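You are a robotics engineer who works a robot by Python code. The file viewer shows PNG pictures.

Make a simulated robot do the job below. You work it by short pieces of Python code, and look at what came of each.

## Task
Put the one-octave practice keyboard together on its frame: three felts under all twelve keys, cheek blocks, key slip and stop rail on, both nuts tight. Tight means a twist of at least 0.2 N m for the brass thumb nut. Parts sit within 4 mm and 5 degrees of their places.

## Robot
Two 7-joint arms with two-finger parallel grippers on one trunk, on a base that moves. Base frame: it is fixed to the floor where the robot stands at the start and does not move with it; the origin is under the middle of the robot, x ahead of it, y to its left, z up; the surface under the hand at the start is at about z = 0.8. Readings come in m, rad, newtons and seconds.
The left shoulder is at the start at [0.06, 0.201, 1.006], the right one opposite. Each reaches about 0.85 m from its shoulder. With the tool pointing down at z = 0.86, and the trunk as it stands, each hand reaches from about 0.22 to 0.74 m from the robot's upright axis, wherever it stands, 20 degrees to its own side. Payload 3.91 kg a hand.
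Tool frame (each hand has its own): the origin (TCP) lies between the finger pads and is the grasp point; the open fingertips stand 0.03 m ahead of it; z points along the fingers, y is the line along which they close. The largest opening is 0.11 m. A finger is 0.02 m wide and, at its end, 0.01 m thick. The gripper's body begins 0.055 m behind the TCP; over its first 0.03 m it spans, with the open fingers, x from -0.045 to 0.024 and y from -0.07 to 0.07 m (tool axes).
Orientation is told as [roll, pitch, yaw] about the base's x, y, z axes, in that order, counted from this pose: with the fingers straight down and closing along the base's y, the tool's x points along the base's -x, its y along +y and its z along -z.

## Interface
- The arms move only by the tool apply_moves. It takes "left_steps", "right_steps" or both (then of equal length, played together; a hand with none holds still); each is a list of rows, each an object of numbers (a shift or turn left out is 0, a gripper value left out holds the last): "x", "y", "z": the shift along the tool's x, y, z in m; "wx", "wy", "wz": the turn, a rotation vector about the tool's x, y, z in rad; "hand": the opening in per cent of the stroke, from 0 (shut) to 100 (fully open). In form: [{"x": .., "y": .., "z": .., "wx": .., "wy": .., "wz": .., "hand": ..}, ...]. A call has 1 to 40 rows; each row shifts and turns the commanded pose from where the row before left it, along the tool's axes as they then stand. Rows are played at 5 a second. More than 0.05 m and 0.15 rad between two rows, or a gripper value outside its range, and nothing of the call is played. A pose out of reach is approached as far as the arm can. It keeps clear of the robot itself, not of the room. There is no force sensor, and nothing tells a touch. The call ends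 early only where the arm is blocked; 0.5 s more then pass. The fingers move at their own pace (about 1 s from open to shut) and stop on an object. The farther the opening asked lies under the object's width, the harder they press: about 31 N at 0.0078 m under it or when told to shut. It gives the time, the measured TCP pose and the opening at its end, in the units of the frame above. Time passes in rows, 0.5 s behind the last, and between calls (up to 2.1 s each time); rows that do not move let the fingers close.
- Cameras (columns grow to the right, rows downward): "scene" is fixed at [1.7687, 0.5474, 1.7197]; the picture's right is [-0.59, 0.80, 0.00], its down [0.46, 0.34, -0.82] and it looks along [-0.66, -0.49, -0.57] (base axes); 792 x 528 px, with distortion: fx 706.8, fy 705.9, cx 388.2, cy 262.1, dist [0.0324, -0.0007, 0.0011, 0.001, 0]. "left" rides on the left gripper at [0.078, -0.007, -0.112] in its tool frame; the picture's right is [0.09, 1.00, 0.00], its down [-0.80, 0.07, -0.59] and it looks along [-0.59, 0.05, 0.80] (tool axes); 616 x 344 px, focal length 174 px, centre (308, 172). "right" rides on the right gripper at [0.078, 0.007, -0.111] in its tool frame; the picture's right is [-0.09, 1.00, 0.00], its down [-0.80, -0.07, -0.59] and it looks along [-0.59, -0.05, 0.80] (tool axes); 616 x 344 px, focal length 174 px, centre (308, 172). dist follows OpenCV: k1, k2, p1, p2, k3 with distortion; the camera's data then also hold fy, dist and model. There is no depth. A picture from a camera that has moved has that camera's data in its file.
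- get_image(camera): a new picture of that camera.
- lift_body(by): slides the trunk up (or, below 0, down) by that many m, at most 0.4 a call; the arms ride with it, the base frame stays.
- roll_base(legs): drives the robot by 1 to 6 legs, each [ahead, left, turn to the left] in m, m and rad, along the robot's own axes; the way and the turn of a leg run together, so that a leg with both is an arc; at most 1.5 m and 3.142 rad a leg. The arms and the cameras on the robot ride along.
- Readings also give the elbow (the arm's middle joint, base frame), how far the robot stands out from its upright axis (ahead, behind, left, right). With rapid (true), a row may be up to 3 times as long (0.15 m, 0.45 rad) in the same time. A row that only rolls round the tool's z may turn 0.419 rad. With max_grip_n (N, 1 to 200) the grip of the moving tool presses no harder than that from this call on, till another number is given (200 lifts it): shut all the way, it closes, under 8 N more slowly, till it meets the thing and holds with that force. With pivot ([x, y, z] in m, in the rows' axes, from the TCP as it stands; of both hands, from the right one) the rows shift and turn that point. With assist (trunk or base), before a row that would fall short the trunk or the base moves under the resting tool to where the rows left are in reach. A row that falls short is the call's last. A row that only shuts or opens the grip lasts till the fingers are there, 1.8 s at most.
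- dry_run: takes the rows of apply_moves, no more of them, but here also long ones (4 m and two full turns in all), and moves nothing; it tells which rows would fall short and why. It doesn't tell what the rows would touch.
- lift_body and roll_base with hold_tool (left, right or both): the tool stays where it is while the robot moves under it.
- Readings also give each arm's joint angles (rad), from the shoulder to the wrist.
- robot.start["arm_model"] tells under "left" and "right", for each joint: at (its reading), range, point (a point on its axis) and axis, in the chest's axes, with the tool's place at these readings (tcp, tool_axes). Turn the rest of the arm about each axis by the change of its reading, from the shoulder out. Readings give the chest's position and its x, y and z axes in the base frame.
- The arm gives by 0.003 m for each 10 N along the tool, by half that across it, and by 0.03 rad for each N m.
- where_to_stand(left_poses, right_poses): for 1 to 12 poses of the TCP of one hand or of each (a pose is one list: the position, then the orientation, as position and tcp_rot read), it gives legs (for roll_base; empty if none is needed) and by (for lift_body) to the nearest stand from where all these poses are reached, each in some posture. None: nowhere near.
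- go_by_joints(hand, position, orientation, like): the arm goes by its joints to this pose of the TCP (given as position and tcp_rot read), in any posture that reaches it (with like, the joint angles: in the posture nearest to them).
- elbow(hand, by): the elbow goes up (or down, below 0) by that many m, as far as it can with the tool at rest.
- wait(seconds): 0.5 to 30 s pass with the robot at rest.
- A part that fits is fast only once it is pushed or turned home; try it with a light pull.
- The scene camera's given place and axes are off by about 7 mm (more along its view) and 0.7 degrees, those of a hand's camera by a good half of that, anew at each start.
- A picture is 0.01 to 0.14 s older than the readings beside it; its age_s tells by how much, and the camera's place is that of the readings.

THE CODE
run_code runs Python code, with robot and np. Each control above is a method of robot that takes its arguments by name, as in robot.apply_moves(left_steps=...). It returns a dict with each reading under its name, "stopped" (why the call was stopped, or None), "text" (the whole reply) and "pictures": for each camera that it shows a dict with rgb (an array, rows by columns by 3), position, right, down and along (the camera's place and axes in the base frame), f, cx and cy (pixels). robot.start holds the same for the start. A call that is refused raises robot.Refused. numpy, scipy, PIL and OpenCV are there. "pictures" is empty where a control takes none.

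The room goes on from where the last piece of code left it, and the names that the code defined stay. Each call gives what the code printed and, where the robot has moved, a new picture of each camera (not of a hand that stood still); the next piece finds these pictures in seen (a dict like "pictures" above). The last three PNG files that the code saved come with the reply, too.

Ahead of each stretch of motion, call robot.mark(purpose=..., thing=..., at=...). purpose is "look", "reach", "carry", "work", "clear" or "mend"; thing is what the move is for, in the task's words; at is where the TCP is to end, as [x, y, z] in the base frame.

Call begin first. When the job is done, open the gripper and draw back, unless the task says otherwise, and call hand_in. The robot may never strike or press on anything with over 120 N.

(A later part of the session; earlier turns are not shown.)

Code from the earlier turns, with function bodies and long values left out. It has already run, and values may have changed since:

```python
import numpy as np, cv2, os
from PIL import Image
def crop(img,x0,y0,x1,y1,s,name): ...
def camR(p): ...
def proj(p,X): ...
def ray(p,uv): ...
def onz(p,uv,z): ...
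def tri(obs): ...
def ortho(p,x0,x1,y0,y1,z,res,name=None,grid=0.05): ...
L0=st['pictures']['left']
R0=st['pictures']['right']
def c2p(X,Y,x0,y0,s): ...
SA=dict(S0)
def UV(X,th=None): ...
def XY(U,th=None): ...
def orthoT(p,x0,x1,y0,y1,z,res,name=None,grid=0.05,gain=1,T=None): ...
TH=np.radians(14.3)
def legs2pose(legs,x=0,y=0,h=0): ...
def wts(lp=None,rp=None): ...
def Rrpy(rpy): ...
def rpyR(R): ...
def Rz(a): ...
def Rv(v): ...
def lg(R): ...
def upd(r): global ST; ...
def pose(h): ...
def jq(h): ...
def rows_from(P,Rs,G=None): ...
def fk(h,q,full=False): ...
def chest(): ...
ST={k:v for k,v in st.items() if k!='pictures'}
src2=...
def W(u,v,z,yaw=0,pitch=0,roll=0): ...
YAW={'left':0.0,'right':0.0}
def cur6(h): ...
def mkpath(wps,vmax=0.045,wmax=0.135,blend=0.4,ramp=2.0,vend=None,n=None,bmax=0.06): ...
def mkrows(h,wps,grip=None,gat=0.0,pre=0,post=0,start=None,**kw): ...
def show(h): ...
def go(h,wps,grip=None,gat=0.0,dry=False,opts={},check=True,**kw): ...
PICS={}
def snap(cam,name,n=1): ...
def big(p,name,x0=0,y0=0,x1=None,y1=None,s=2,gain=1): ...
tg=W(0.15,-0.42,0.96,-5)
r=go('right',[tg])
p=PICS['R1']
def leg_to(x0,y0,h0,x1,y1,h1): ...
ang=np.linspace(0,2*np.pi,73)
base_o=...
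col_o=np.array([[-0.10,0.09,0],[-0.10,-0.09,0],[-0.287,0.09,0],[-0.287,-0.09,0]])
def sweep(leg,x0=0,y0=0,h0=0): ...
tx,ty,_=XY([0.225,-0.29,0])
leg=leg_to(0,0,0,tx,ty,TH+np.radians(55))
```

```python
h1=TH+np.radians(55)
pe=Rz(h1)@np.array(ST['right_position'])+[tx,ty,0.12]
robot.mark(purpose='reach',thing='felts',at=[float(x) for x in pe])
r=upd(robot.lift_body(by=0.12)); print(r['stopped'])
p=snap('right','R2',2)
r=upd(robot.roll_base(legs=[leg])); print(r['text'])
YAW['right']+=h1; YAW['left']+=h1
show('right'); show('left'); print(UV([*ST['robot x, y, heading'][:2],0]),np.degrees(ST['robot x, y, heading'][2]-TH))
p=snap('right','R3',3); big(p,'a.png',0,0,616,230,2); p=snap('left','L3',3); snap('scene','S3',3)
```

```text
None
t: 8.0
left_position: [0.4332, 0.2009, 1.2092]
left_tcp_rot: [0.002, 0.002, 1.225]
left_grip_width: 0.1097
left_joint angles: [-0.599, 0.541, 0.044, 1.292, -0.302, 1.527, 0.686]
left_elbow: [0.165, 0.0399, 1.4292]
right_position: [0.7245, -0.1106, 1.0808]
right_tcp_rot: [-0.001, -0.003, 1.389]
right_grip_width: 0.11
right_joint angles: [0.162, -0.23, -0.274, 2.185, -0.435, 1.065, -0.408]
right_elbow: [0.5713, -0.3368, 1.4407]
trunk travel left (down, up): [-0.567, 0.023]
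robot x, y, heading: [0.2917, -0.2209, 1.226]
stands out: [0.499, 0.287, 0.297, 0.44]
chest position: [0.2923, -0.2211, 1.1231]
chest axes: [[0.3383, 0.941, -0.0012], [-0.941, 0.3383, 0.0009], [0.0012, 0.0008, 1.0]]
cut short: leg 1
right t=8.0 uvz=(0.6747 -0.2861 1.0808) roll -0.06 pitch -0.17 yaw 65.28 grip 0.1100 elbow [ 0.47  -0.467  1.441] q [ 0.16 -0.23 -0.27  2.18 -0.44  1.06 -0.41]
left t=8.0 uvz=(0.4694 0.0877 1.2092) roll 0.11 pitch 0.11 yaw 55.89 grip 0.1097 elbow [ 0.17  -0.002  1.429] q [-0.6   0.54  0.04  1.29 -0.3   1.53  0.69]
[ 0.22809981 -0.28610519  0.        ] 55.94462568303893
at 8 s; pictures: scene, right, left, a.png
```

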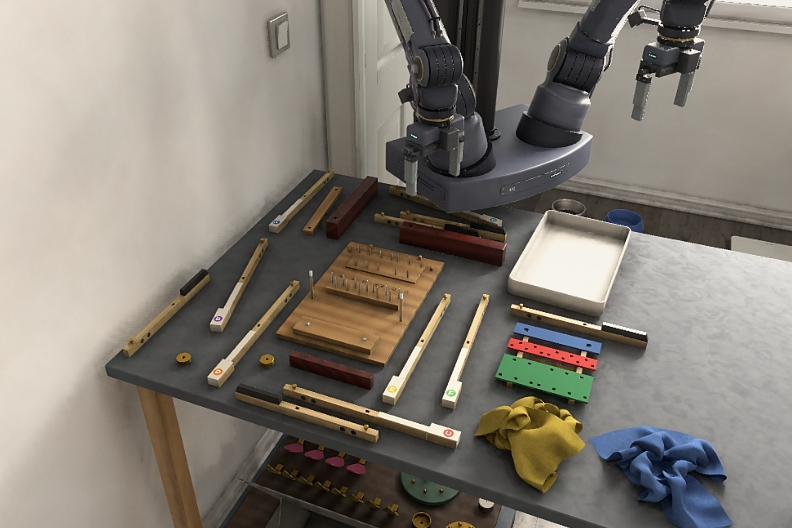

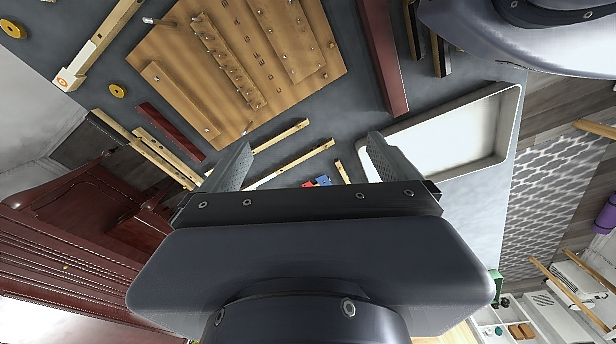

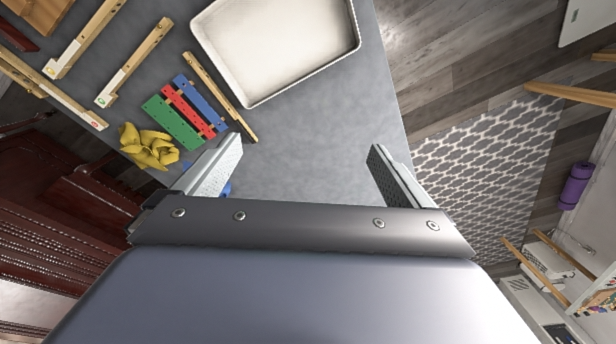

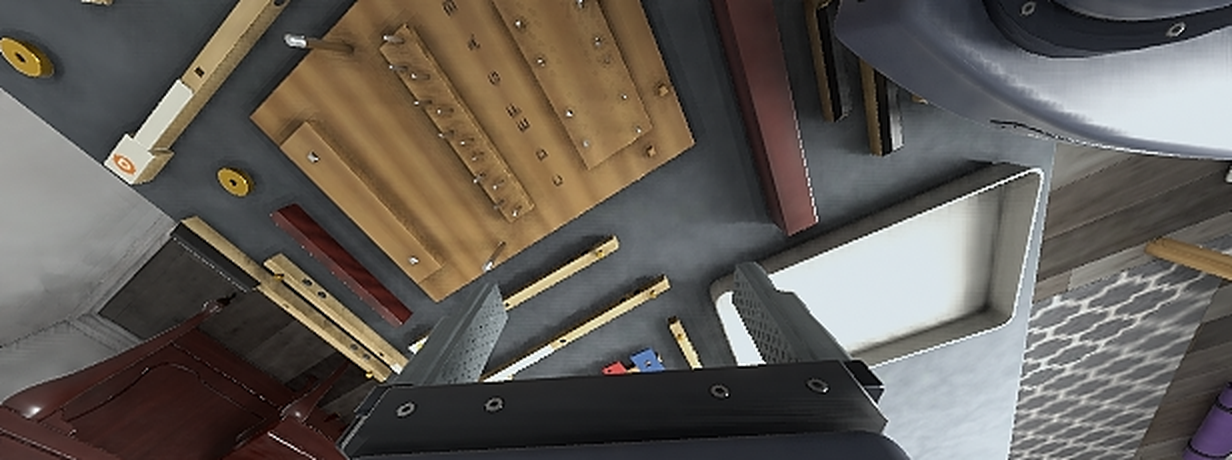

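```python
print(r['stopped'],r.get('cut short'))
a=PICS['S0']['rgb'].astype(np.float32).mean(2); b=PICS['S3']['rgb'].astype(np.float32).mean(2)
for nm,(x0,y0,x1,y1) in dict(frame=(280,250,440,360),corner=(100,330,200,400),shelf=(270,450,470,520),tray=(505,240,630,315),felts=(495,320,605,405)).items():
    print(nm,cv2.phaseCorrelate(a[y0:y1,x0:x1].copy(),b[y0:y1,x0:x1].copy(),cv2.createHanningWindow((x1-x0,y1-y0),cv2.CV_32F)))
orthoT(PICS['R3'],0.55,1.15,-0.62,-0.08,0.815,0.0005,'a.png',grid=0.05)
big(PICS['R3'],'b.png',110,0,360,160,6)
```

```text
None leg 1
frame ((0.04680116325910433, 0.029075027851426682), 0.9362184872229894)
corner ((0.04281774789064485, -0.012523068246849789), 0.9930809401141273)
shelf ((0.1178325341504376, -0.3792027754430336), 0.7579005870554182)
tray ((0.455749164923418, 0.2604368914946278), 0.7787435658772787)
felts ((-0.021645314957126516, 0.0406158081078658), 0.9604017333189646)
at 8 s; pictures: a.png, b.png
```

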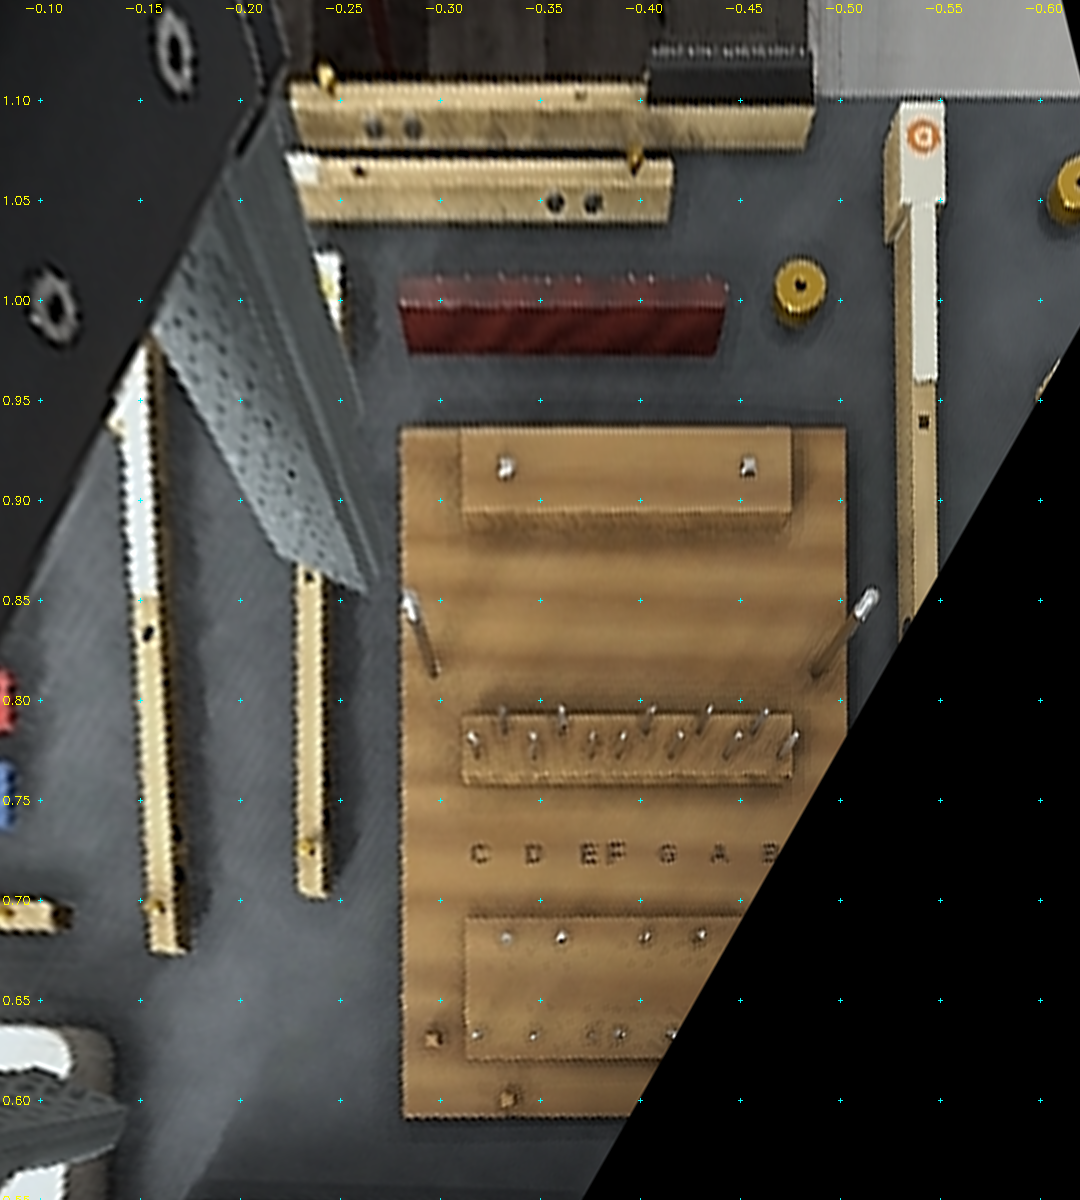

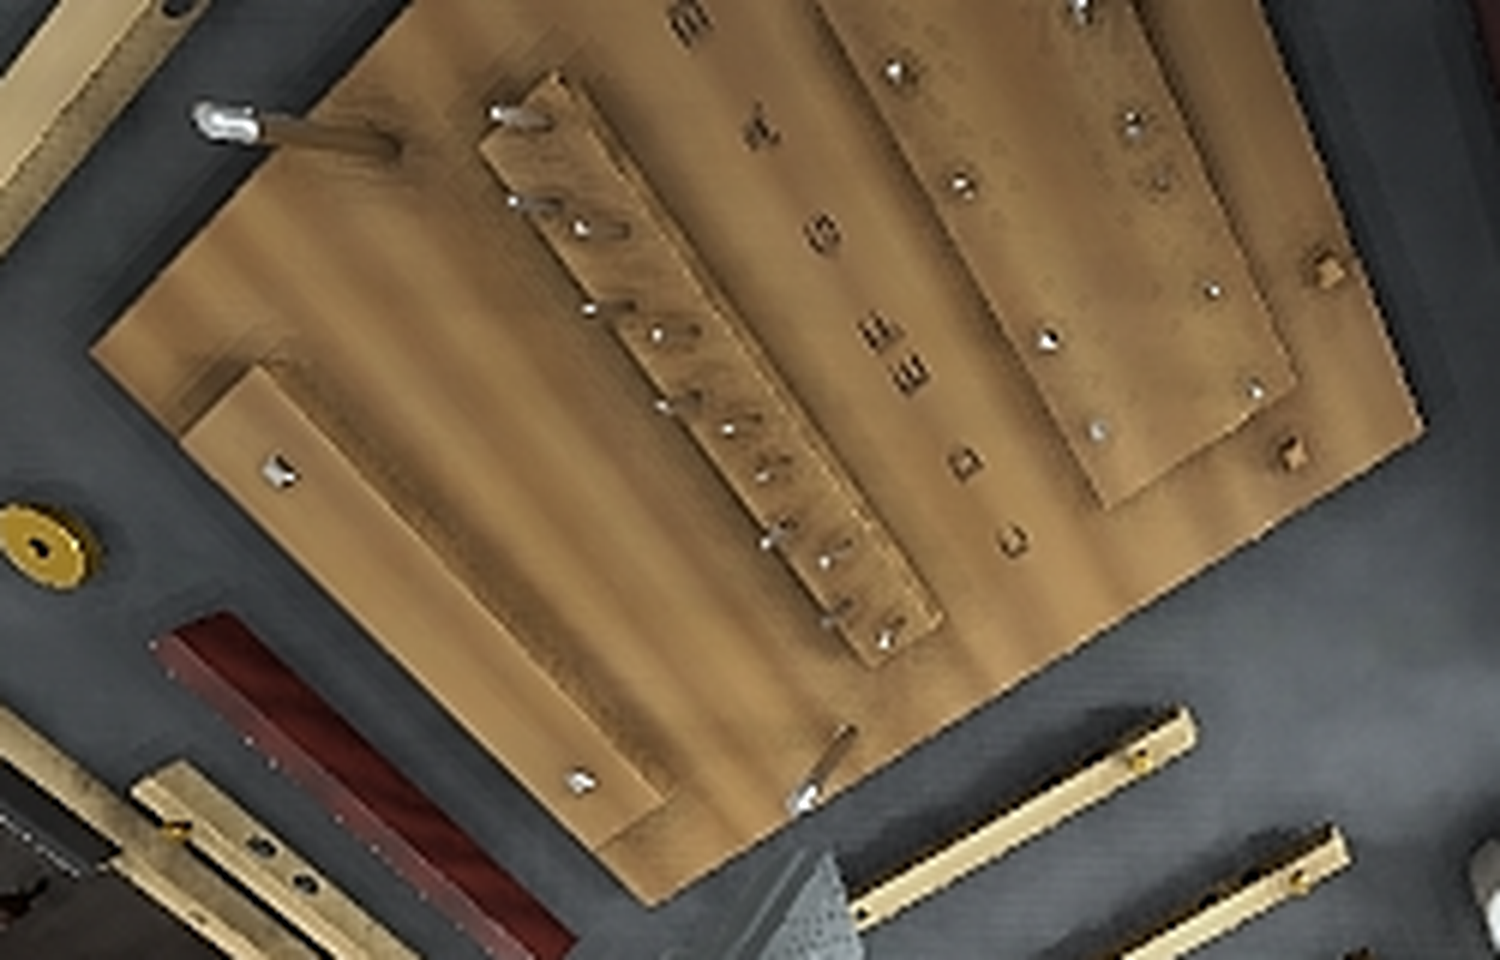

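```python
tg=W(0.75,0.0,0.92,90)
robot.mark(purpose='reach',thing='blue back felt',at=[float(x) for x in W(0.75,0.0,0.835)[:3]])
r=go('right',[W(0.73,-0.06,1.0,85),tg],grip=0.044)
p=snap('right','R4',3); big(p,'a.png',100,0,516,200,3)
orthoT(p,0.65,0.95,-0.2,0.15,0.812,0.0003,'b.png',grid=0.02)
snap('scene','S4',3); snap('left','L4',2)
```

```text
right t=10.3 uvz=(0.7474 -0.0001 0.9189) roll 0.29 pitch 0.06 yaw 90.04 grip 0.0441 elbow [ 0.646 -0.203  1.341] q [ 0.07  0.8  -0.09  1.52 -0.38  0.82 -0.47]
at 10 s; pictures: scene, right, a.png, b.png
```

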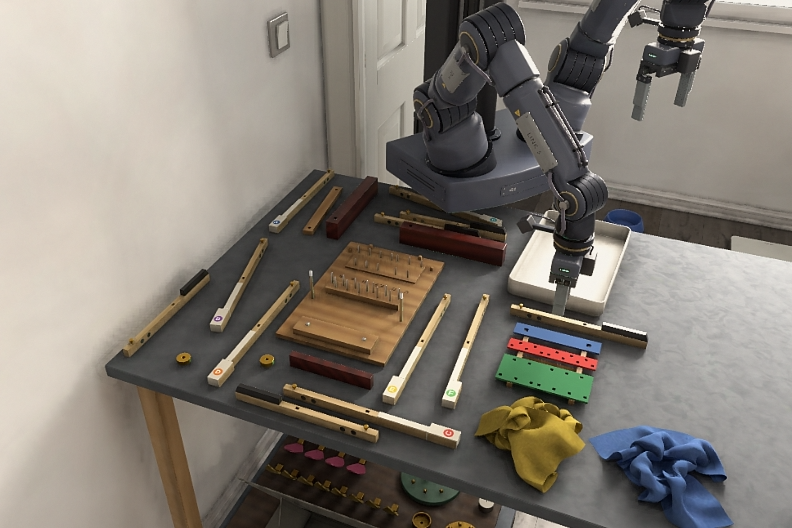

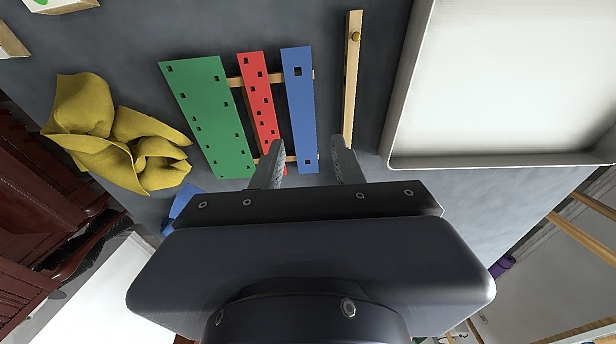

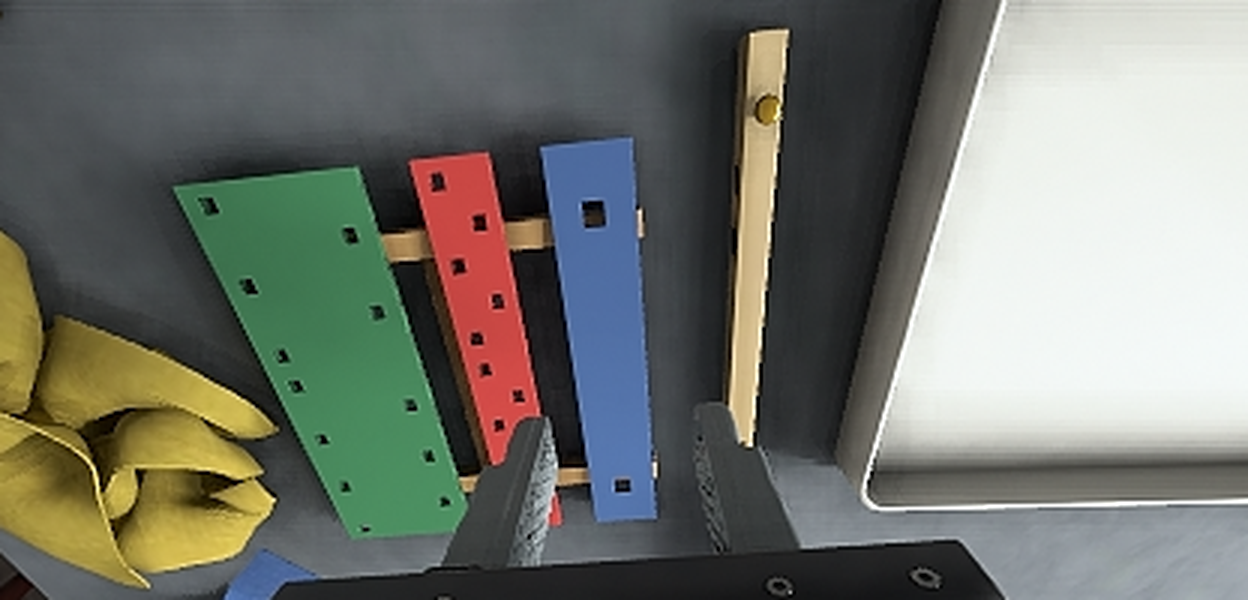

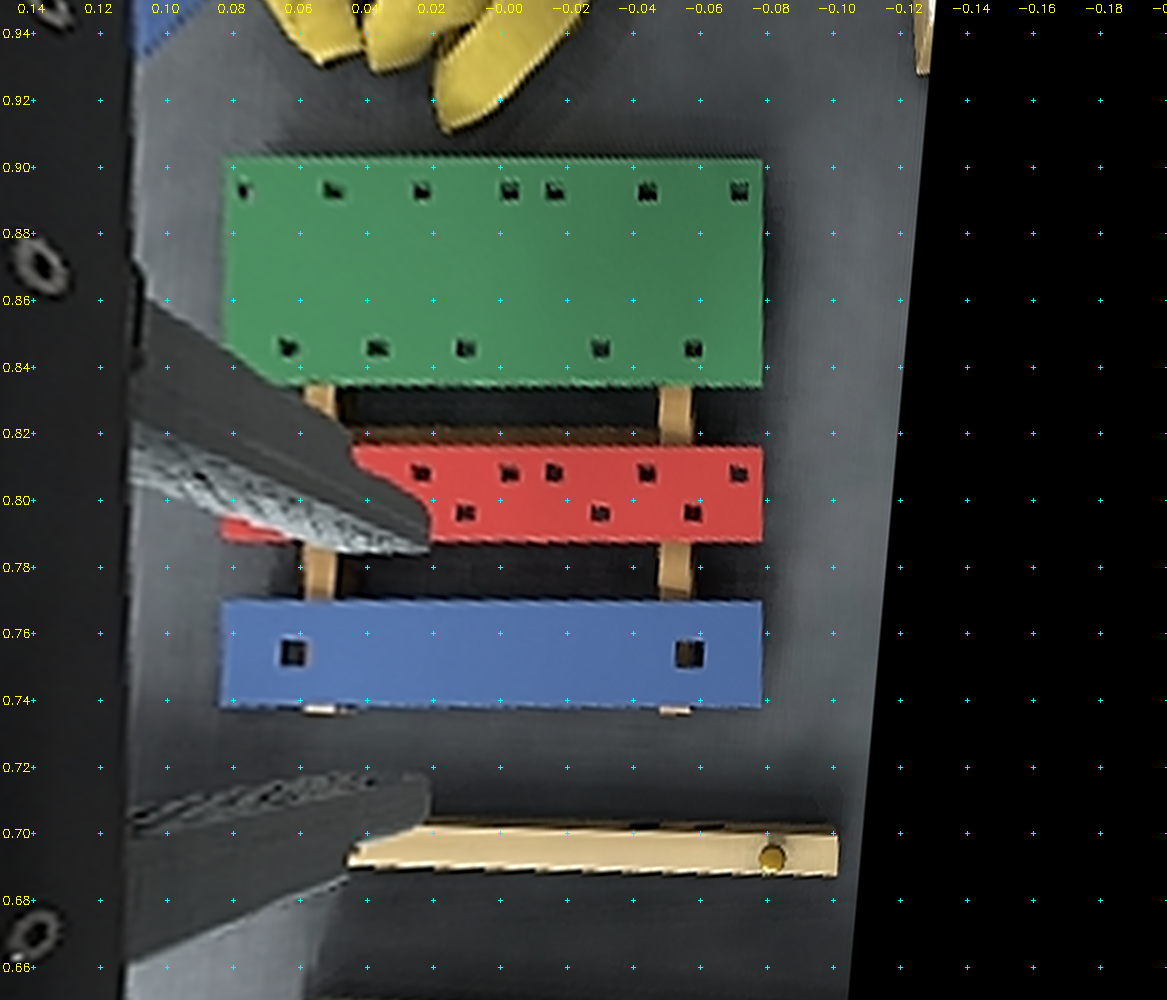

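```python
def toolcam(p):
    h=p['cam']; P=np.array(p['st'][h+'_position']); R=Rrpy(p['st'][h+'_tcp_rot'])
    return R.T@(p['position']-P), camR(p)@R
for k in ['R0','R1','R2','R3','R4','L0','L3']:
    t,Rc=toolcam(PICS[k]); print(k,np.round(t,4),np.round(Rc,4).tolist())
def zoom(p,x0,y0,x1,y1,s,name=None,gain=1,marks=None,lines=None,step=10):
    im=np.clip(p['rgb'][y0:y1,x0:x1]*float(gain),0,255).astype(np.uint8)
    im=cv2.resize(im,None,fx=s,fy=s,interpolation=cv2.INTER_CUBIC)
    f=lambda q:(int(round(((q[0]-x0+.5)*s-.5)*16)),int(round(((q[1]-y0+.5)*s-.5)*16)))
    if step:
        for x in range(-(-x0//step)*step,x1,step):
            X=int((x-x0+.5)*s); cv2.line(im,(X,0),(X,6),(255,255,0),1); cv2.putText(im,str(x),(X-12,18),0,0.38,(255,255,0),1)
        for y in range(-(-y0//step)*step,y1,step):
            Y=int((y-y0+.5)*s); cv2.line(im,(0,Y),(6,Y),(255,255,0),1); cv2.putText(im,str(y),(8,Y+4),0,0.38,(255,255,0),1)
    for q in (marks if marks is not None else []):
        if np.all(np.abs(q)<5000): cv2.circle(im,f(q),32,(255,0,255),-1,cv2.LINE_AA,4)
    for l in (lines or []):
        if np.all(np.abs(l[0])<5000) and np.all(np.abs(l[1])<5000): cv2.line(im,f(l[0]),f(l[1]),l[2] if len(l)>2 else (0,255,255),1,cv2.LINE_AA,4)
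    if name: Image.fromarray(im).save(name)
    return im
def fingerlines(p,w):
    h=p['cam']; P=np.array(p['st'][h+'_position']); R=Rrpy(p['st'][h+'_tcp_rot']); L=[]
    for s in (-1,1):
        c=[[0.01,s*w/2,-0.04],[0.01,s*w/2,0.03],[-0.01,s*w/2,0.03],[-0.01,s*w/2,-0.02],[0.01,s*(w/2+0.01),0.03],[0.01,s*(w/2+0.01),0.01]]
        q=proj(p,np.array(c)@R.T+P); L+=[(q[0],q[1]),(q[1],q[2]),(q[2],q[3]),(q[1],q[4]),(q[4],q[5])]
    return L
zoom(PICS['R1'],190,115,440,215,6,'a.png',1.3,lines=fingerlines(PICS['R1'],0.11))
zoom(PICS['R4'],235,120,385,205,10,'b.png',1.6,lines=fingerlines(PICS['R4'],0.0441))
zoom(PICS['S3'],390,90,480,205,9,'c.png',1.5)
```

```text
R0 [ 0.077   0.0061 -0.1129] [[-0.0876, 0.9962, 0.0017], [-0.8021, -0.0695, -0.5932], [-0.5908, -0.0533, 0.8051]]
R1 [ 0.0769  0.0044 -0.1118] [[-0.0865, 0.9963, 0.0001], [-0.8002, -0.0694, -0.5957], [-0.5935, -0.0516, 0.8032]]
R2 [ 0.0787  0.0057 -0.112 ] [[-0.0868, 0.9962, -0.0023], [-0.801, -0.0712, -0.5945], [-0.5924, -0.0498, 0.8041]]
R3 [ 0.0798  0.0066 -0.1125] [[-0.0872, 0.9962, -0.0027], [-0.8016, -0.0718, -0.5935], [-0.5914, -0.0496, 0.8048]]
R4 [ 0.0796  0.0071 -0.1127] [[-0.0889, 0.996, 0.0016], [-0.801, -0.0705, -0.5945], [-0.592, -0.0541, 0.8041]]
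L0 [ 0.0796 -0.0064 -0.1119] [[0.0869, 0.9962, 0.0], [-0.8013, 0.0699, -0.5941], [-0.5919, 0.0516, 0.8044]]
L3 [ 0.0773 -0.0068 -0.1132] [[0.0897, 0.996, -0.0011], [-0.8007, 0.0715, -0.5947], [-0.5923, 0.0542, 0.8039]]
at 10 s; pictures: a.png, b.png, c.png
```

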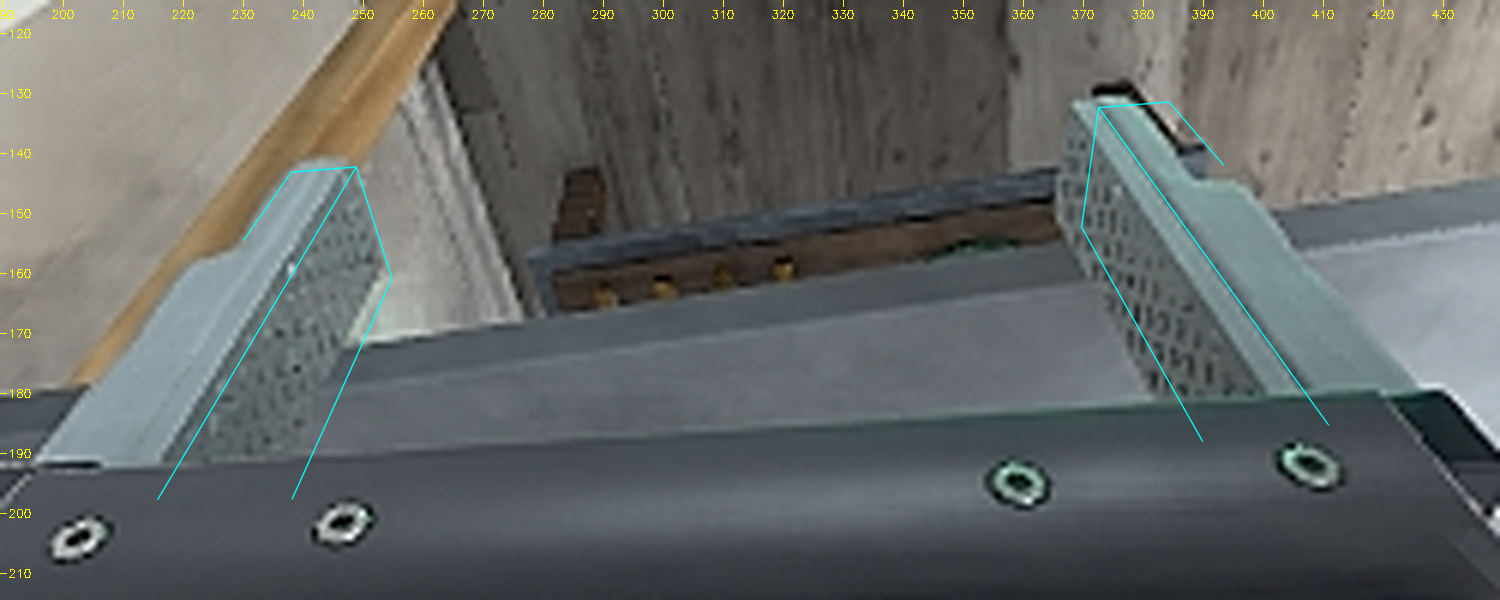

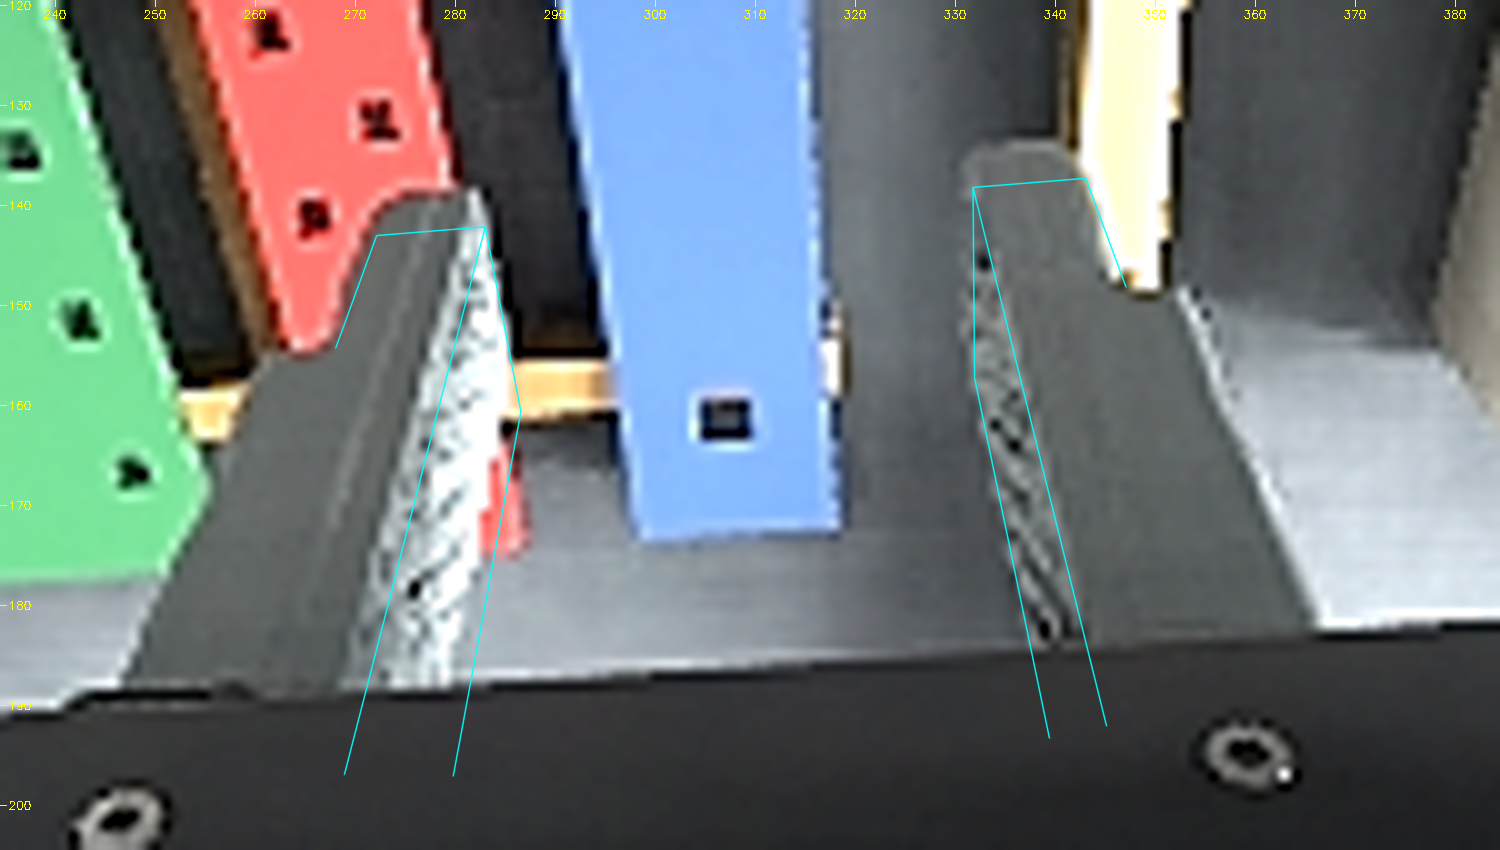

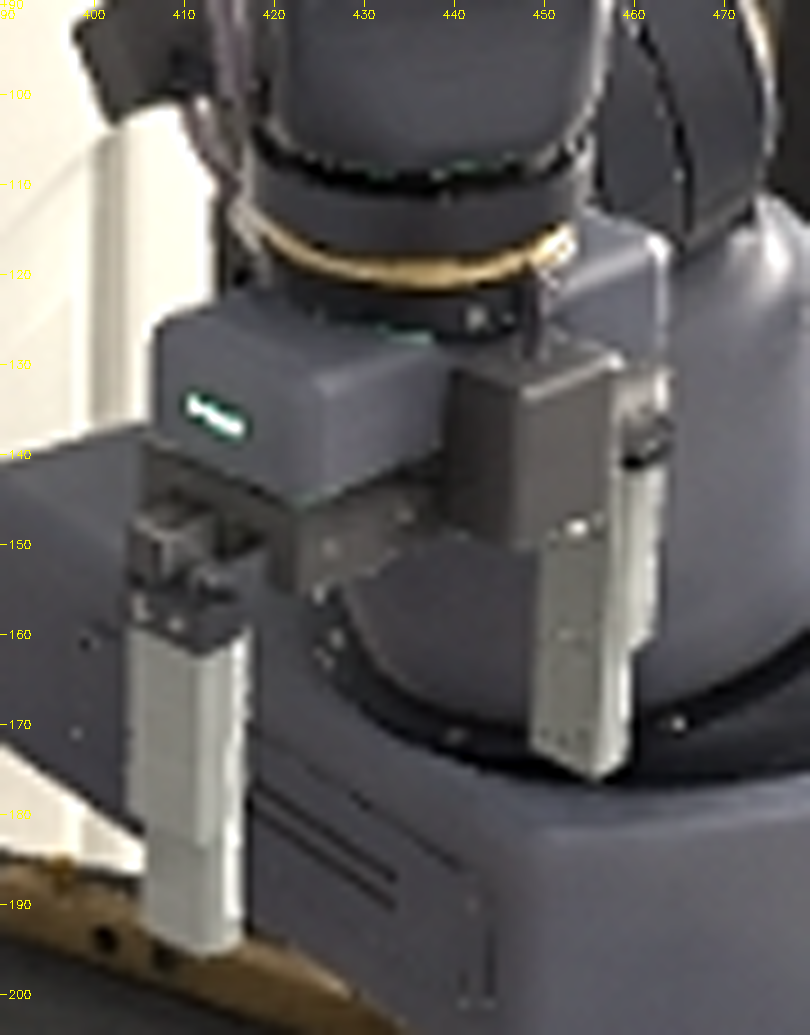

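```python
src3=r'''
from scipy.optimize import least_squares
from scipy import ndimage as ndi
def T4(R,t):
    M=np.eye(4); M[:3,:3]=R; M[:3,3]=t; return M
def E6(v): return T4(Rv(v[3:6]),v[:3])
def tf(M,X): return np.asarray(X,float)@M[:3,:3].T+M[:3,3]
inv=np.linalg.inv
def l6(M): return np.r_[M[:3,3],lg(M[:3,:3])]
def withT(p,M):
    q=dict(p); q['R']=M[:3,:3].T; q['position']=M[:3,3].copy(); return q
def camT(p): return T4((p['R'] if 'R' in p else camR(p)).T,p['position'])
def samp(img,xy):
    xy=np.asarray(xy,np.float32); sh=xy.shape[:-1]; xy=xy.reshape(-1,2)
    return np.stack([ndi.map_coordinates(img[...,c],[xy[:,1],xy[:,0]],order=1,mode='nearest') for c in range(3)],-1).reshape(sh+(3,))
def fimg(p):
    if 'fl' not in p: p['fl']=cv2.GaussianBlur((p['rgb'].astype(np.float32)/255)**1.6,(0,0),0.5)
    return p['fl']
def edge_meas(p,q,t,search=2.0,minc=0.012):
    n=np.stack([-t[:,1],t[:,0]],1); ds=np.arange(-search-1.5,search+1.51,0.25)
    pr=np.mean([samp(fimg(p),q[:,None,:]+ds[None,:,None]*n[:,None,:]+a*t[:,None,:]) for a in (-1.2,-0.4,0.4,1.2)],0)
    g=np.linalg.norm(pr[:,4:]-pr[:,:-4],axis=2); d=ds[2:-2]
    off=np.zeros(len(q)); stg=np.zeros(len(q))
    for i in range(len(q)):
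        gi=g[i]; lm=np.where((gi[1:-1]>=gi[:-2])&(gi[1:-1]>gi[2:]))[0]+1
        lm=lm[np.abs(d[lm])<=search]
        if len(lm)==0: continue
        k=lm[np.argmax(gi[lm]*np.exp(-0.5*(d[lm]/(0.8*search))**2))]
        a,b=max(k-3,0),min(k+4,len(d)); w=np.clip(gi[a:b]-0.6*gi[k],0,None)
        off[i]=(w*d[a:b]).sum()/w.sum(); stg[i]=gi[k]
    return q+off[:,None]*n,n,stg>minc,stg
def blob(p,uv,r=3.0,dark=True,it=3):
    g=(p['rgb'].astype(float)/255).max(2)**1.6 if dark else -(p['rgb'].astype(float)/255).min(2)
    uv=np.array(uv,float)
    for _ in range(it):
        x0,y0=int(round(uv[0]-r-2)),int(round(uv[1]-r-2)); n=int(2*r+5)
        if x0<0 or y0<0 or x0+n>g.shape[1] or y0+n>g.shape[0]: return None
        yy,xx=np.mgrid[y0:y0+n,x0:x0+n]; w=g[y0:y0+n,x0:x0+n]; m=np.hypot(xx-uv[0],yy-uv[1])<=r
        bg=np.percentile(w[m],75); lo=w[m].min()
        k=np.clip((bg-w)/(bg-lo+1e-9)-0.2,0,0.6)*m
        if k.sum()<=0: return None
        uv=np.array([(k*xx).sum(),(k*yy).sum()])/k.sum()
    return uv
'''
exec(src3)
# nominal hand-eye = mean of the given ones
def meanT(Ms):
    M=Ms[0]
    for _ in range(2): M=M@E6(np.mean([l6(inv(M)@A) for A in Ms],0))
    return M
def tcpT(s,h): return T4(Rrpy(s[h+'_tcp_rot']),np.array(s[h+'_position']))
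HN={}
for h,sg in (('right',1),('left',-1)):
    a=np.radians(5)*sg; b=np.radians(36.5)
    Rm=meanT([inv(tcpT(p['st'],h))@camT(p) for p in PICS.values() if p['cam']==h])
    print(h,np.round(Rm,4))
    Rn=np.array([[-np.sin(a),np.cos(a),0],[-np.cos(b)*np.cos(a),-np.cos(b)*np.sin(a),-np.sin(b)],[-np.sin(b)*np.cos(a),-np.sin(b)*np.sin(a),np.cos(b)]]).T
    HN[h]=T4(Rn,[0.078,0.0068*sg,-0.1117]); print(np.round(l6(inv(HN[h])@Rm),4))
for k in PICS:
    if PICS[k]['cam']!='scene': PICS[k]['cx']=307.5; PICS[k]['cy']=171.5
scr=[[blob(PICS[k],c,2.2) for c in [(202.5,204.3),(246.6,201.6),(359.2,195),(407.7,192.2)]] for k in ['R0','R1','R3','R4']]
print(np.round(scr,2))
# joint-based TCP for comparison
for k in ['R0','R1','R2','R3','R4']:
    s=PICS[k]['st']; P,Rt=fk('right',s['right_joint angles']); C=T4(np.array(s['chest axes']).T,s['chest position'])
    A=tcpT(s,'right'); print(k,np.round(l6(inv(A)@C@T4(Rt,P))*1000,1),np.round(l6(inv(A)@camT(PICS[k])@inv(HN['right']))*1000,1))
```

```text
right [[-8.740e-02 -8.012e-01 -5.920e-01  7.840e-02]
 [ 9.962e-01 -7.050e-02 -5.170e-02  6.000e-03]
 [-3.000e-04 -5.943e-01  8.043e-01 -1.124e-01]
 [ 0.000e+00  0.000e+00  0.000e+00  1.000e+00]]
[-0.0008  0.0002 -0.0008  0.0007  0.0001  0.0004]
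left [[ 8.820e-02 -8.006e-01 -5.927e-01  7.790e-02]
 [ 9.961e-01  7.070e-02  5.260e-02 -6.700e-03]
 [-2.000e-04 -5.950e-01  8.037e-01 -1.125e-01]
 [ 0.000e+00  0.000e+00  0.000e+00  1.000e+00]]
[ 0.0001  0.0006 -0.0006 -0.0003  0.0008 -0.0007]
[[[202.55 203.93]
  [246.62 201.59]
  [359.37 194.91]
  [407.67 191.78]]

 [[202.57 203.93]
  [246.62 201.59]
  [359.37 194.9 ]
  [407.72 191.83]]

 [[202.55 203.91]
  [246.62 201.54]
  [359.4  194.94]
  [407.71 191.79]]

 [[202.54 203.92]
  [246.61 201.54]
  [359.4  194.93]
  [407.69 191.86]]]
R0 [ 0.1  1.1 -0.1  0.4 -1.1 -1. ] [-0.7 -0.9 -1.   1.5  2.2  0.4]
R1 [ 0.8  0.5  0.7  1.2 -0.6 -1.9] [-1.2 -2.4 -0.2  0.2 -1.1 -0.7]
R2 [ 1.1  2.8  0.3  1.2  0.4 -2.2] [ 0.7 -0.8 -0.3 -2.3  0.2 -0.3]
R3 [ 1.9  2.3 -0.3 -0.6  1.  -2.2] [ 2.   0.1 -0.7 -2.9  1.4  0. ]
R4 [ 0.8  0.2 -0.7  1.8 -0.8  0.3] [ 1.6  0.  -1.   1.6  0.5  1.7]
at 10 s; pictures: none, as the robot has not moved
```

```python
OBS={}  # (pic,point)->(uv,sigma)
def add(pic,x0,y0,s,d,refine=None,sig=0.6):
    for k,v in d.items():
        uv=c2p(v[0],v[1],x0,y0,s)
        if refine:
            b=blob(PICS[pic],uv,refine)
            if b is not None and np.linalg.norm(b-uv)<1.5: OBS[pic,k]=(b,0.35); continue
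        OBS[pic,k]=(uv,sig)
add('S0',260,220,6,dict(n1=(42,835),Eh=(973,725),Fh=(1247,733),ch1=(903,34),sr1=(297,45)),2.2)
add('S0',260,220,6,dict(bpR=(285,622),bpL=(623,713),cRR=(96,682),cRL=(750,862),cFL=(1105,257),cFR=(548,130),stR=(305,305),stL=(848,440),sbR=(315,468),sbL=(847,606)))
add('S0',100,160,4,dict(Dh=(635,661),Bh=(573,471),Ah=(819,145),k5h=(293,577),n2=(334,790),ch2=(941,232),sr2=(946,118)),2.2)
add('S0',100,160,4,dict(Dl=(472,847),Bl=(472,634),Al=(705,248),tc=(858,38)))
add('S0',360,170,4,dict(b1=(665,637),b2=(914,701),g1=(561,818),g7=(899,909),gk1=(617,759),gk5=(886,829),g5=(775,876),r1=(608,700),r7=(929,783),k1h=(899,616),Ch=(29,965)),2.4)
add('S0',360,170,4,dict(Gl=(533,200),El=(128,876),Fl=(364,891),Cl=(353,1052)))
add('R3',110,0,6,dict(n1=(38,548),Eh=(862,913)),2.0)
add('R3',110,0,6,dict(bpR=(278,472),bpL=(580,782),cRR=(91,351),cRL=(654,906),cFL=(1426,427),stR=(205,118),stL=(800,803),sbR=(390,150),sbL=(847,735)))
add('R3',0,0,2,dict(Dh=(200,72),n2=(18,54)),3.0); add('R3',0,0,2,dict(Dl=(124,163)))
add('R4',100,0,3,dict(b1=(594,214),b2=(623,486)),5.5)
add('R4',100,0,3,dict(g1=(209,206),g7=(365,529),gk1=(350,236),gk5=(444,502),g5=(322,439),r1=(437,182)),3.8)
add('L0',0,0,3,dict(Gh=(480,205),k2h=(638,314),k3h=(594,375),ch1=(576,466),ch2=(408,532),sr2=(146,321),Ah=(175,428),b1=(1012,592)),2.5)
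add('L0',0,0,3,dict(Gl=(712,217),Al=(322,564)))
add('R0',160,0,3,dict(Gh=(575,335),k2h=(684,406),b1=(956,612)),2.3); add('R0',160,0,3,dict(Gl=(797,308),tc=(42,405)))
add('R1',100,0,3,dict(tc=(190,577)))
big(PICS['L3'],'a.png',0,0,300,180,5); big(PICS['R2'],'b.png',100,0,616,260,3)
```

```text
at 10 s; pictures: a.png, b.png
```

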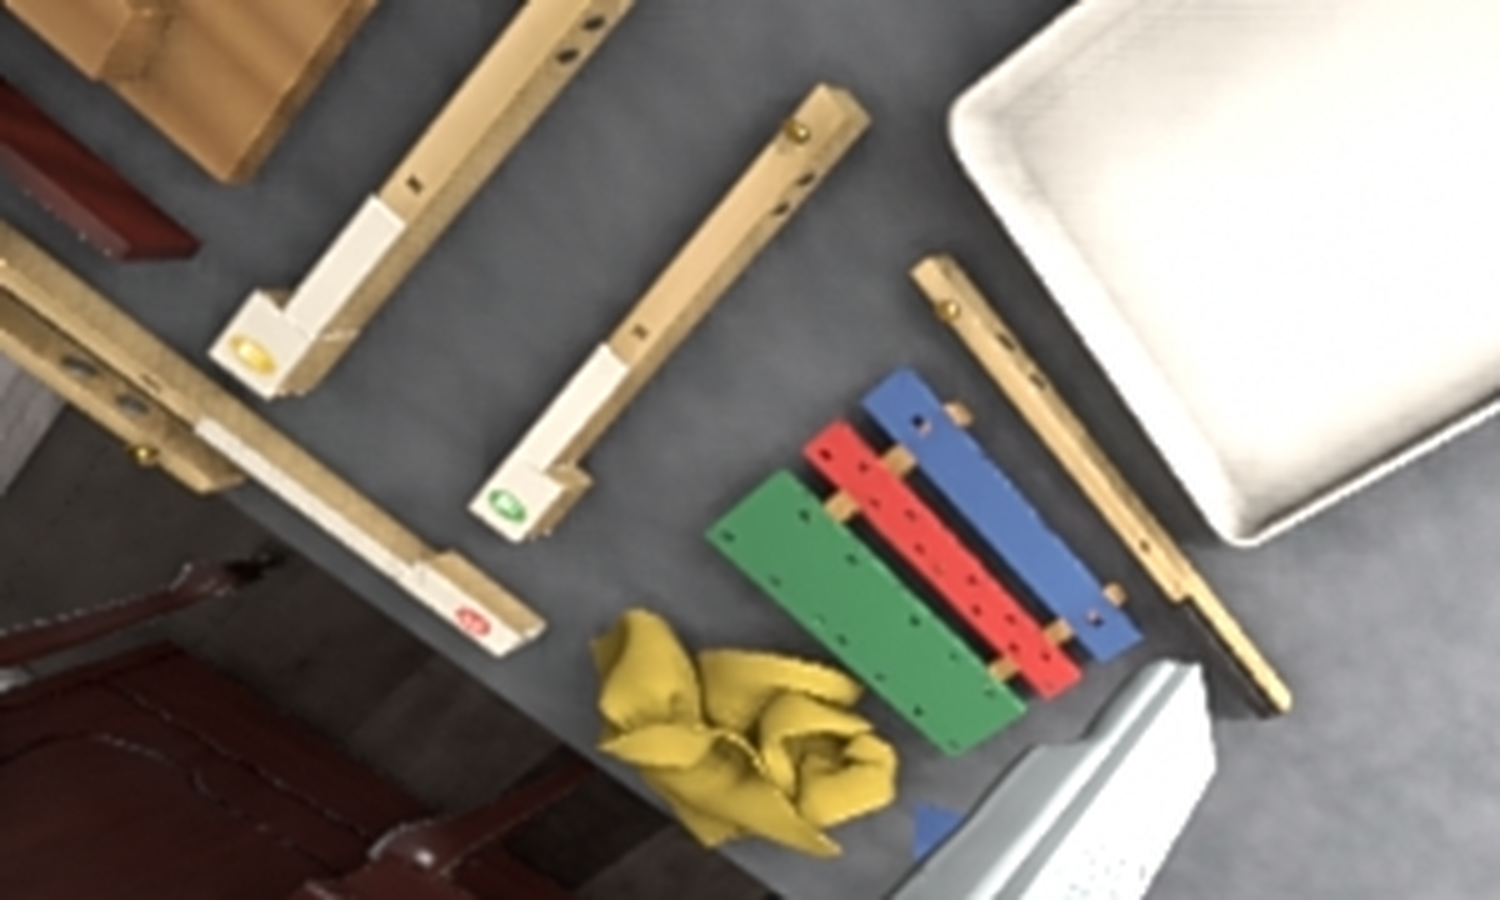

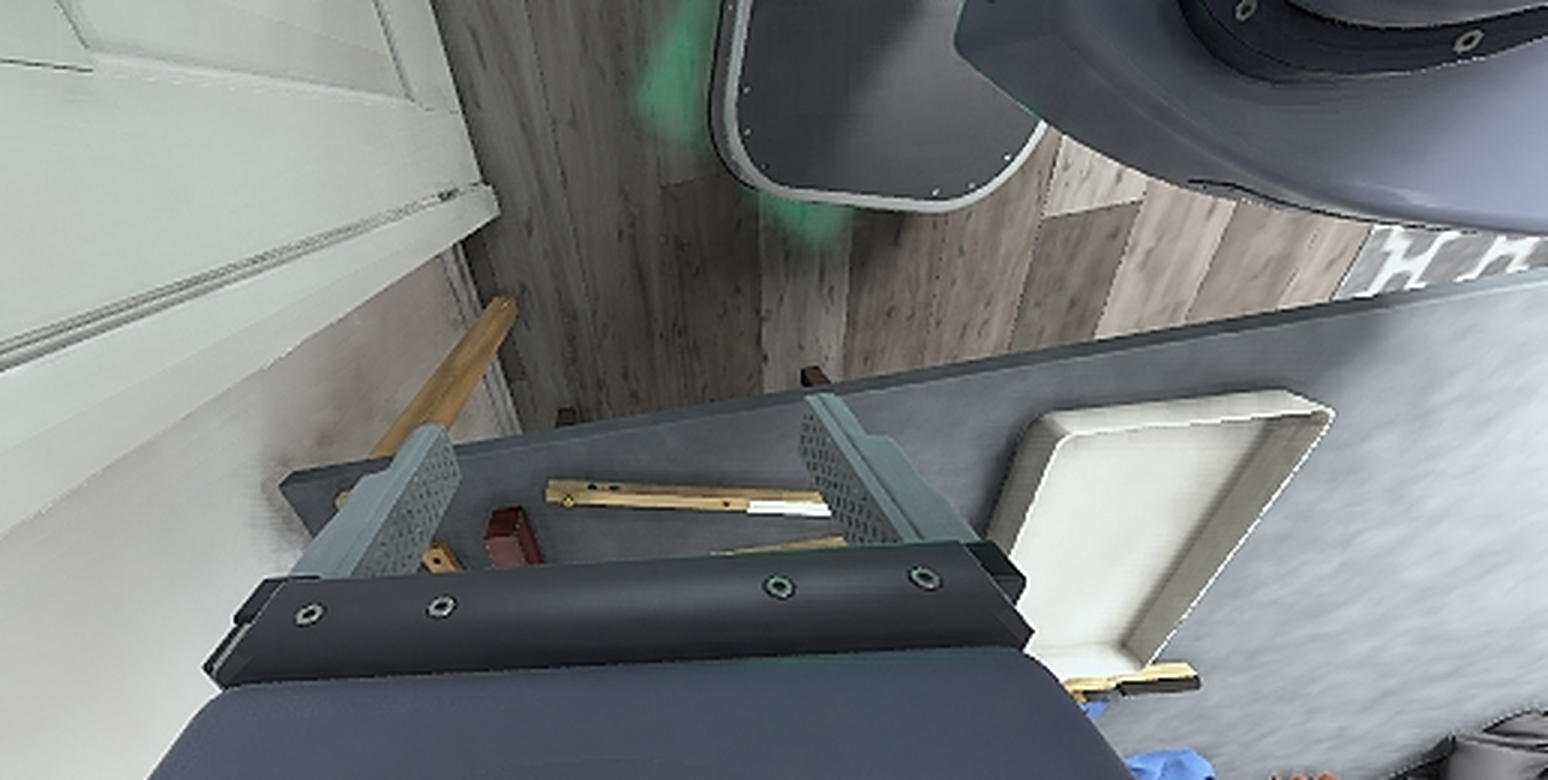

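```python
add('L3',0,0,5,dict(Eh=(414,185),Fh=(640,331),b1=(918,421),b2=(1096,620),g1=(728,537),gk1=(804,515),r1=(825,455),g7=(952,744),k1h=(1146,546)),2.2)
add('L3',0,0,5,dict(El=(251,352),Fl=(507,507),Cl=(473,621),cRL=(225,181)))
add('R2',100,0,3,dict(Gh=(726,503),sr2=(436,561)),2.0); add('R2',100,0,3,dict(tc=(279,487)))
def seg_meas(pic,x0,y0,s,a,b,n=10,search=1.2):
    a=c2p(*a,x0,y0,s); b=c2p(*b,x0,y0,s); q=a+np.linspace(0,1,n)[:,None]*(b-a); t=np.tile((b-a)/np.linalg.norm(b-a),(n,1))
    m,nn,ok,sg=edge_meas(PICS[pic],q,t,search,0.004); return m[ok]
FE=[] # (pic, side, kind, points)
FE.append(('R1',-1,'front',seg_meas('R1',190,115,6,(330,185),(175,440))))
FE.append(('R1',-1,'back',seg_meas('R1',190,115,6,(368,290),(298,440))))
FE.append(('R1',-1,'tipin',seg_meas('R1',190,115,6,(355,190),(375,250),5)))
FE.append(('R1',1,'front',seg_meas('R1',190,115,6,(1095,135),(1255,375))))
FE.append(('R1',1,'back',seg_meas('R1',190,115,6,(1068,230),(1148,385))))
FE.append(('R1',1,'tipin',seg_meas('R1',190,115,6,(1067,130),(1058,190),5)))
FE.append(('R1',-1,'tip',seg_meas('R1',190,115,6,(315,157),(335,157),3)))
FE.append(('R1',1,'tip',seg_meas('R1',190,115,6,(1090,98),(1118,96),3)))
FE.append(('R4',-1,'front',seg_meas('R4',235,120,10,(462,230),(348,660))))
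FE.append(('R4',-1,'back',seg_meas('R4',235,120,10,(505,400),(452,660))))
FE.append(('R4',-1,'tipin',seg_meas('R4',235,120,10,(486,220),(510,330),5)))
FE.append(('R4',-1,'tip',seg_meas('R4',235,120,10,(415,196),(450,193),3)))
FE.append(('R4',1,'tip',seg_meas('R4',235,120,10,(1000,143),(1050,140),3)))
FE.append(('R4',1,'back',seg_meas('R4',235,120,10,(972,390),(1018,620))))
FE.append(('R4',1,'front',seg_meas('R4',235,120,10,(985,270),(1075,620))))
SCR=np.mean(scr,0)
def readT(p):
    # mean of the three readings of the TCP
    s=p['st']; h=p['cam']; P,Rt=fk(h,s[h+'_joint angles']); C=T4(np.array(s['chest axes']).T,s['chest position'])
    A=tcpT(s,h); B=T4(camR(p).T,p['position'])@inv(HN[h])
    return meanT([A,B])
def line_res(cam,A,B,m):
    q=proj(cam,[A,B]); t=(q[1]-q[0])/np.linalg.norm(q[1]-q[0]); return (m-q[0])@np.array([-t[1],t[0]])
def finger_res(Hc,fp,FE=FE,scr=SCR):
    out=[]; xw,zt,dy=fp[:3]
    for pic,s,kind,m in FE:
        w=PICS[pic]['st'][PICS[pic]['cam']+'_grip_width']/2+dy; cam=withT(PICS[pic],Hc); y=s*w
        A,B={'front':([xw,y,-0.04],[xw,y,0.03]),'back':([-xw,y,-0.04],[-xw,y,0.03]),'tipin':([xw,y,zt],[-xw,y,zt]),'tip':([xw,y,zt],[xw,y+0.01,zt])}[kind]
        out.append(line_res(cam,A,B,m)/0.5/np.sqrt(max(len(m),3)/3))
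    if scr is not None:
        sx,sz,y1,y2=fp[3:7]; cam=withT(PICS[FE[0][0]],Hc)
        out.append(((proj(cam,[[sx,-y1,sz],[sx,-y2,sz],[sx,y2,sz],[sx,y1,sz]])-scr)/0.2).ravel())
    out.append([(xw-0.01)/0.0007,(zt-0.03)/0.0007,dy/0.0004])
    return np.concatenate(out)
x0=np.r_[np.zeros(6),0.01,0.03,0,0.024,-0.06,0.045,0.025]
f=lambda x:np.r_[finger_res(E6(x[:6])@HN['right'] if 0 else HN['right']@E6(x[:6]),x[6:]),x[:3]/0.003,x[3:6]/0.006,(x[9]-0.024)/0.002]
s_=least_squares(f,x0,loss='soft_l1',x_scale=0.001); print(np.round(s_.x*1000,2),np.round(np.sqrt(np.diag(inv(s_.jac.T@s_.jac)))*1000,2),s_.cost)
Hf=HN['right']@E6(s_.x[:6]); print(np.round(Hf[:3,3],4)); fp0=s_.x[6:]
def flines(p,H,w,xw=0.01,zt=0.03):
    L=[]
    for s in (-1,1):
        c=[[xw,s*w/2,-0.04],[xw,s*w/2,zt],[-xw,s*w/2,zt],[-xw,s*w/2,-0.02],[xw,s*(w/2+0.01),zt],[xw,s*(w/2+0.01),0.01]]
        q=proj(withT(p,H),c); L+=[(q[0],q[1]),(q[1],q[2]),(q[2],q[3]),(q[1],q[4]),(q[4],q[5])]
    return L
zoom(PICS['R1'],190,115,440,215,6,'a.png',1.3,lines=flines(PICS['R1'],Hf,0.11,*fp0[:2]),marks=np.vstack([e[3] for e in FE if e[0]=='R1']))
zoom(PICS['R4'],235,120,385,205,10,'b.png',1.6,lines=flines(PICS['R4'],Hf,0.0441,*fp0[:2]),marks=np.vstack([e[3] for e in FE if e[0]=='R4']))
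```

```text
[  0.81   3.18  -3.67  -0.34  -3.81  -2.43   9.67  30.18   0.08  22.75
 -61.79  45.64  25.11] [0.41 0.9  0.96 4.55 2.69 1.28 0.17 0.73 0.19 1.25 1.56 1.05 0.58] 10.227219046528525
[ 0.0776  0.0076 -0.1165]
at 10 s; pictures: a.png, b.png
```

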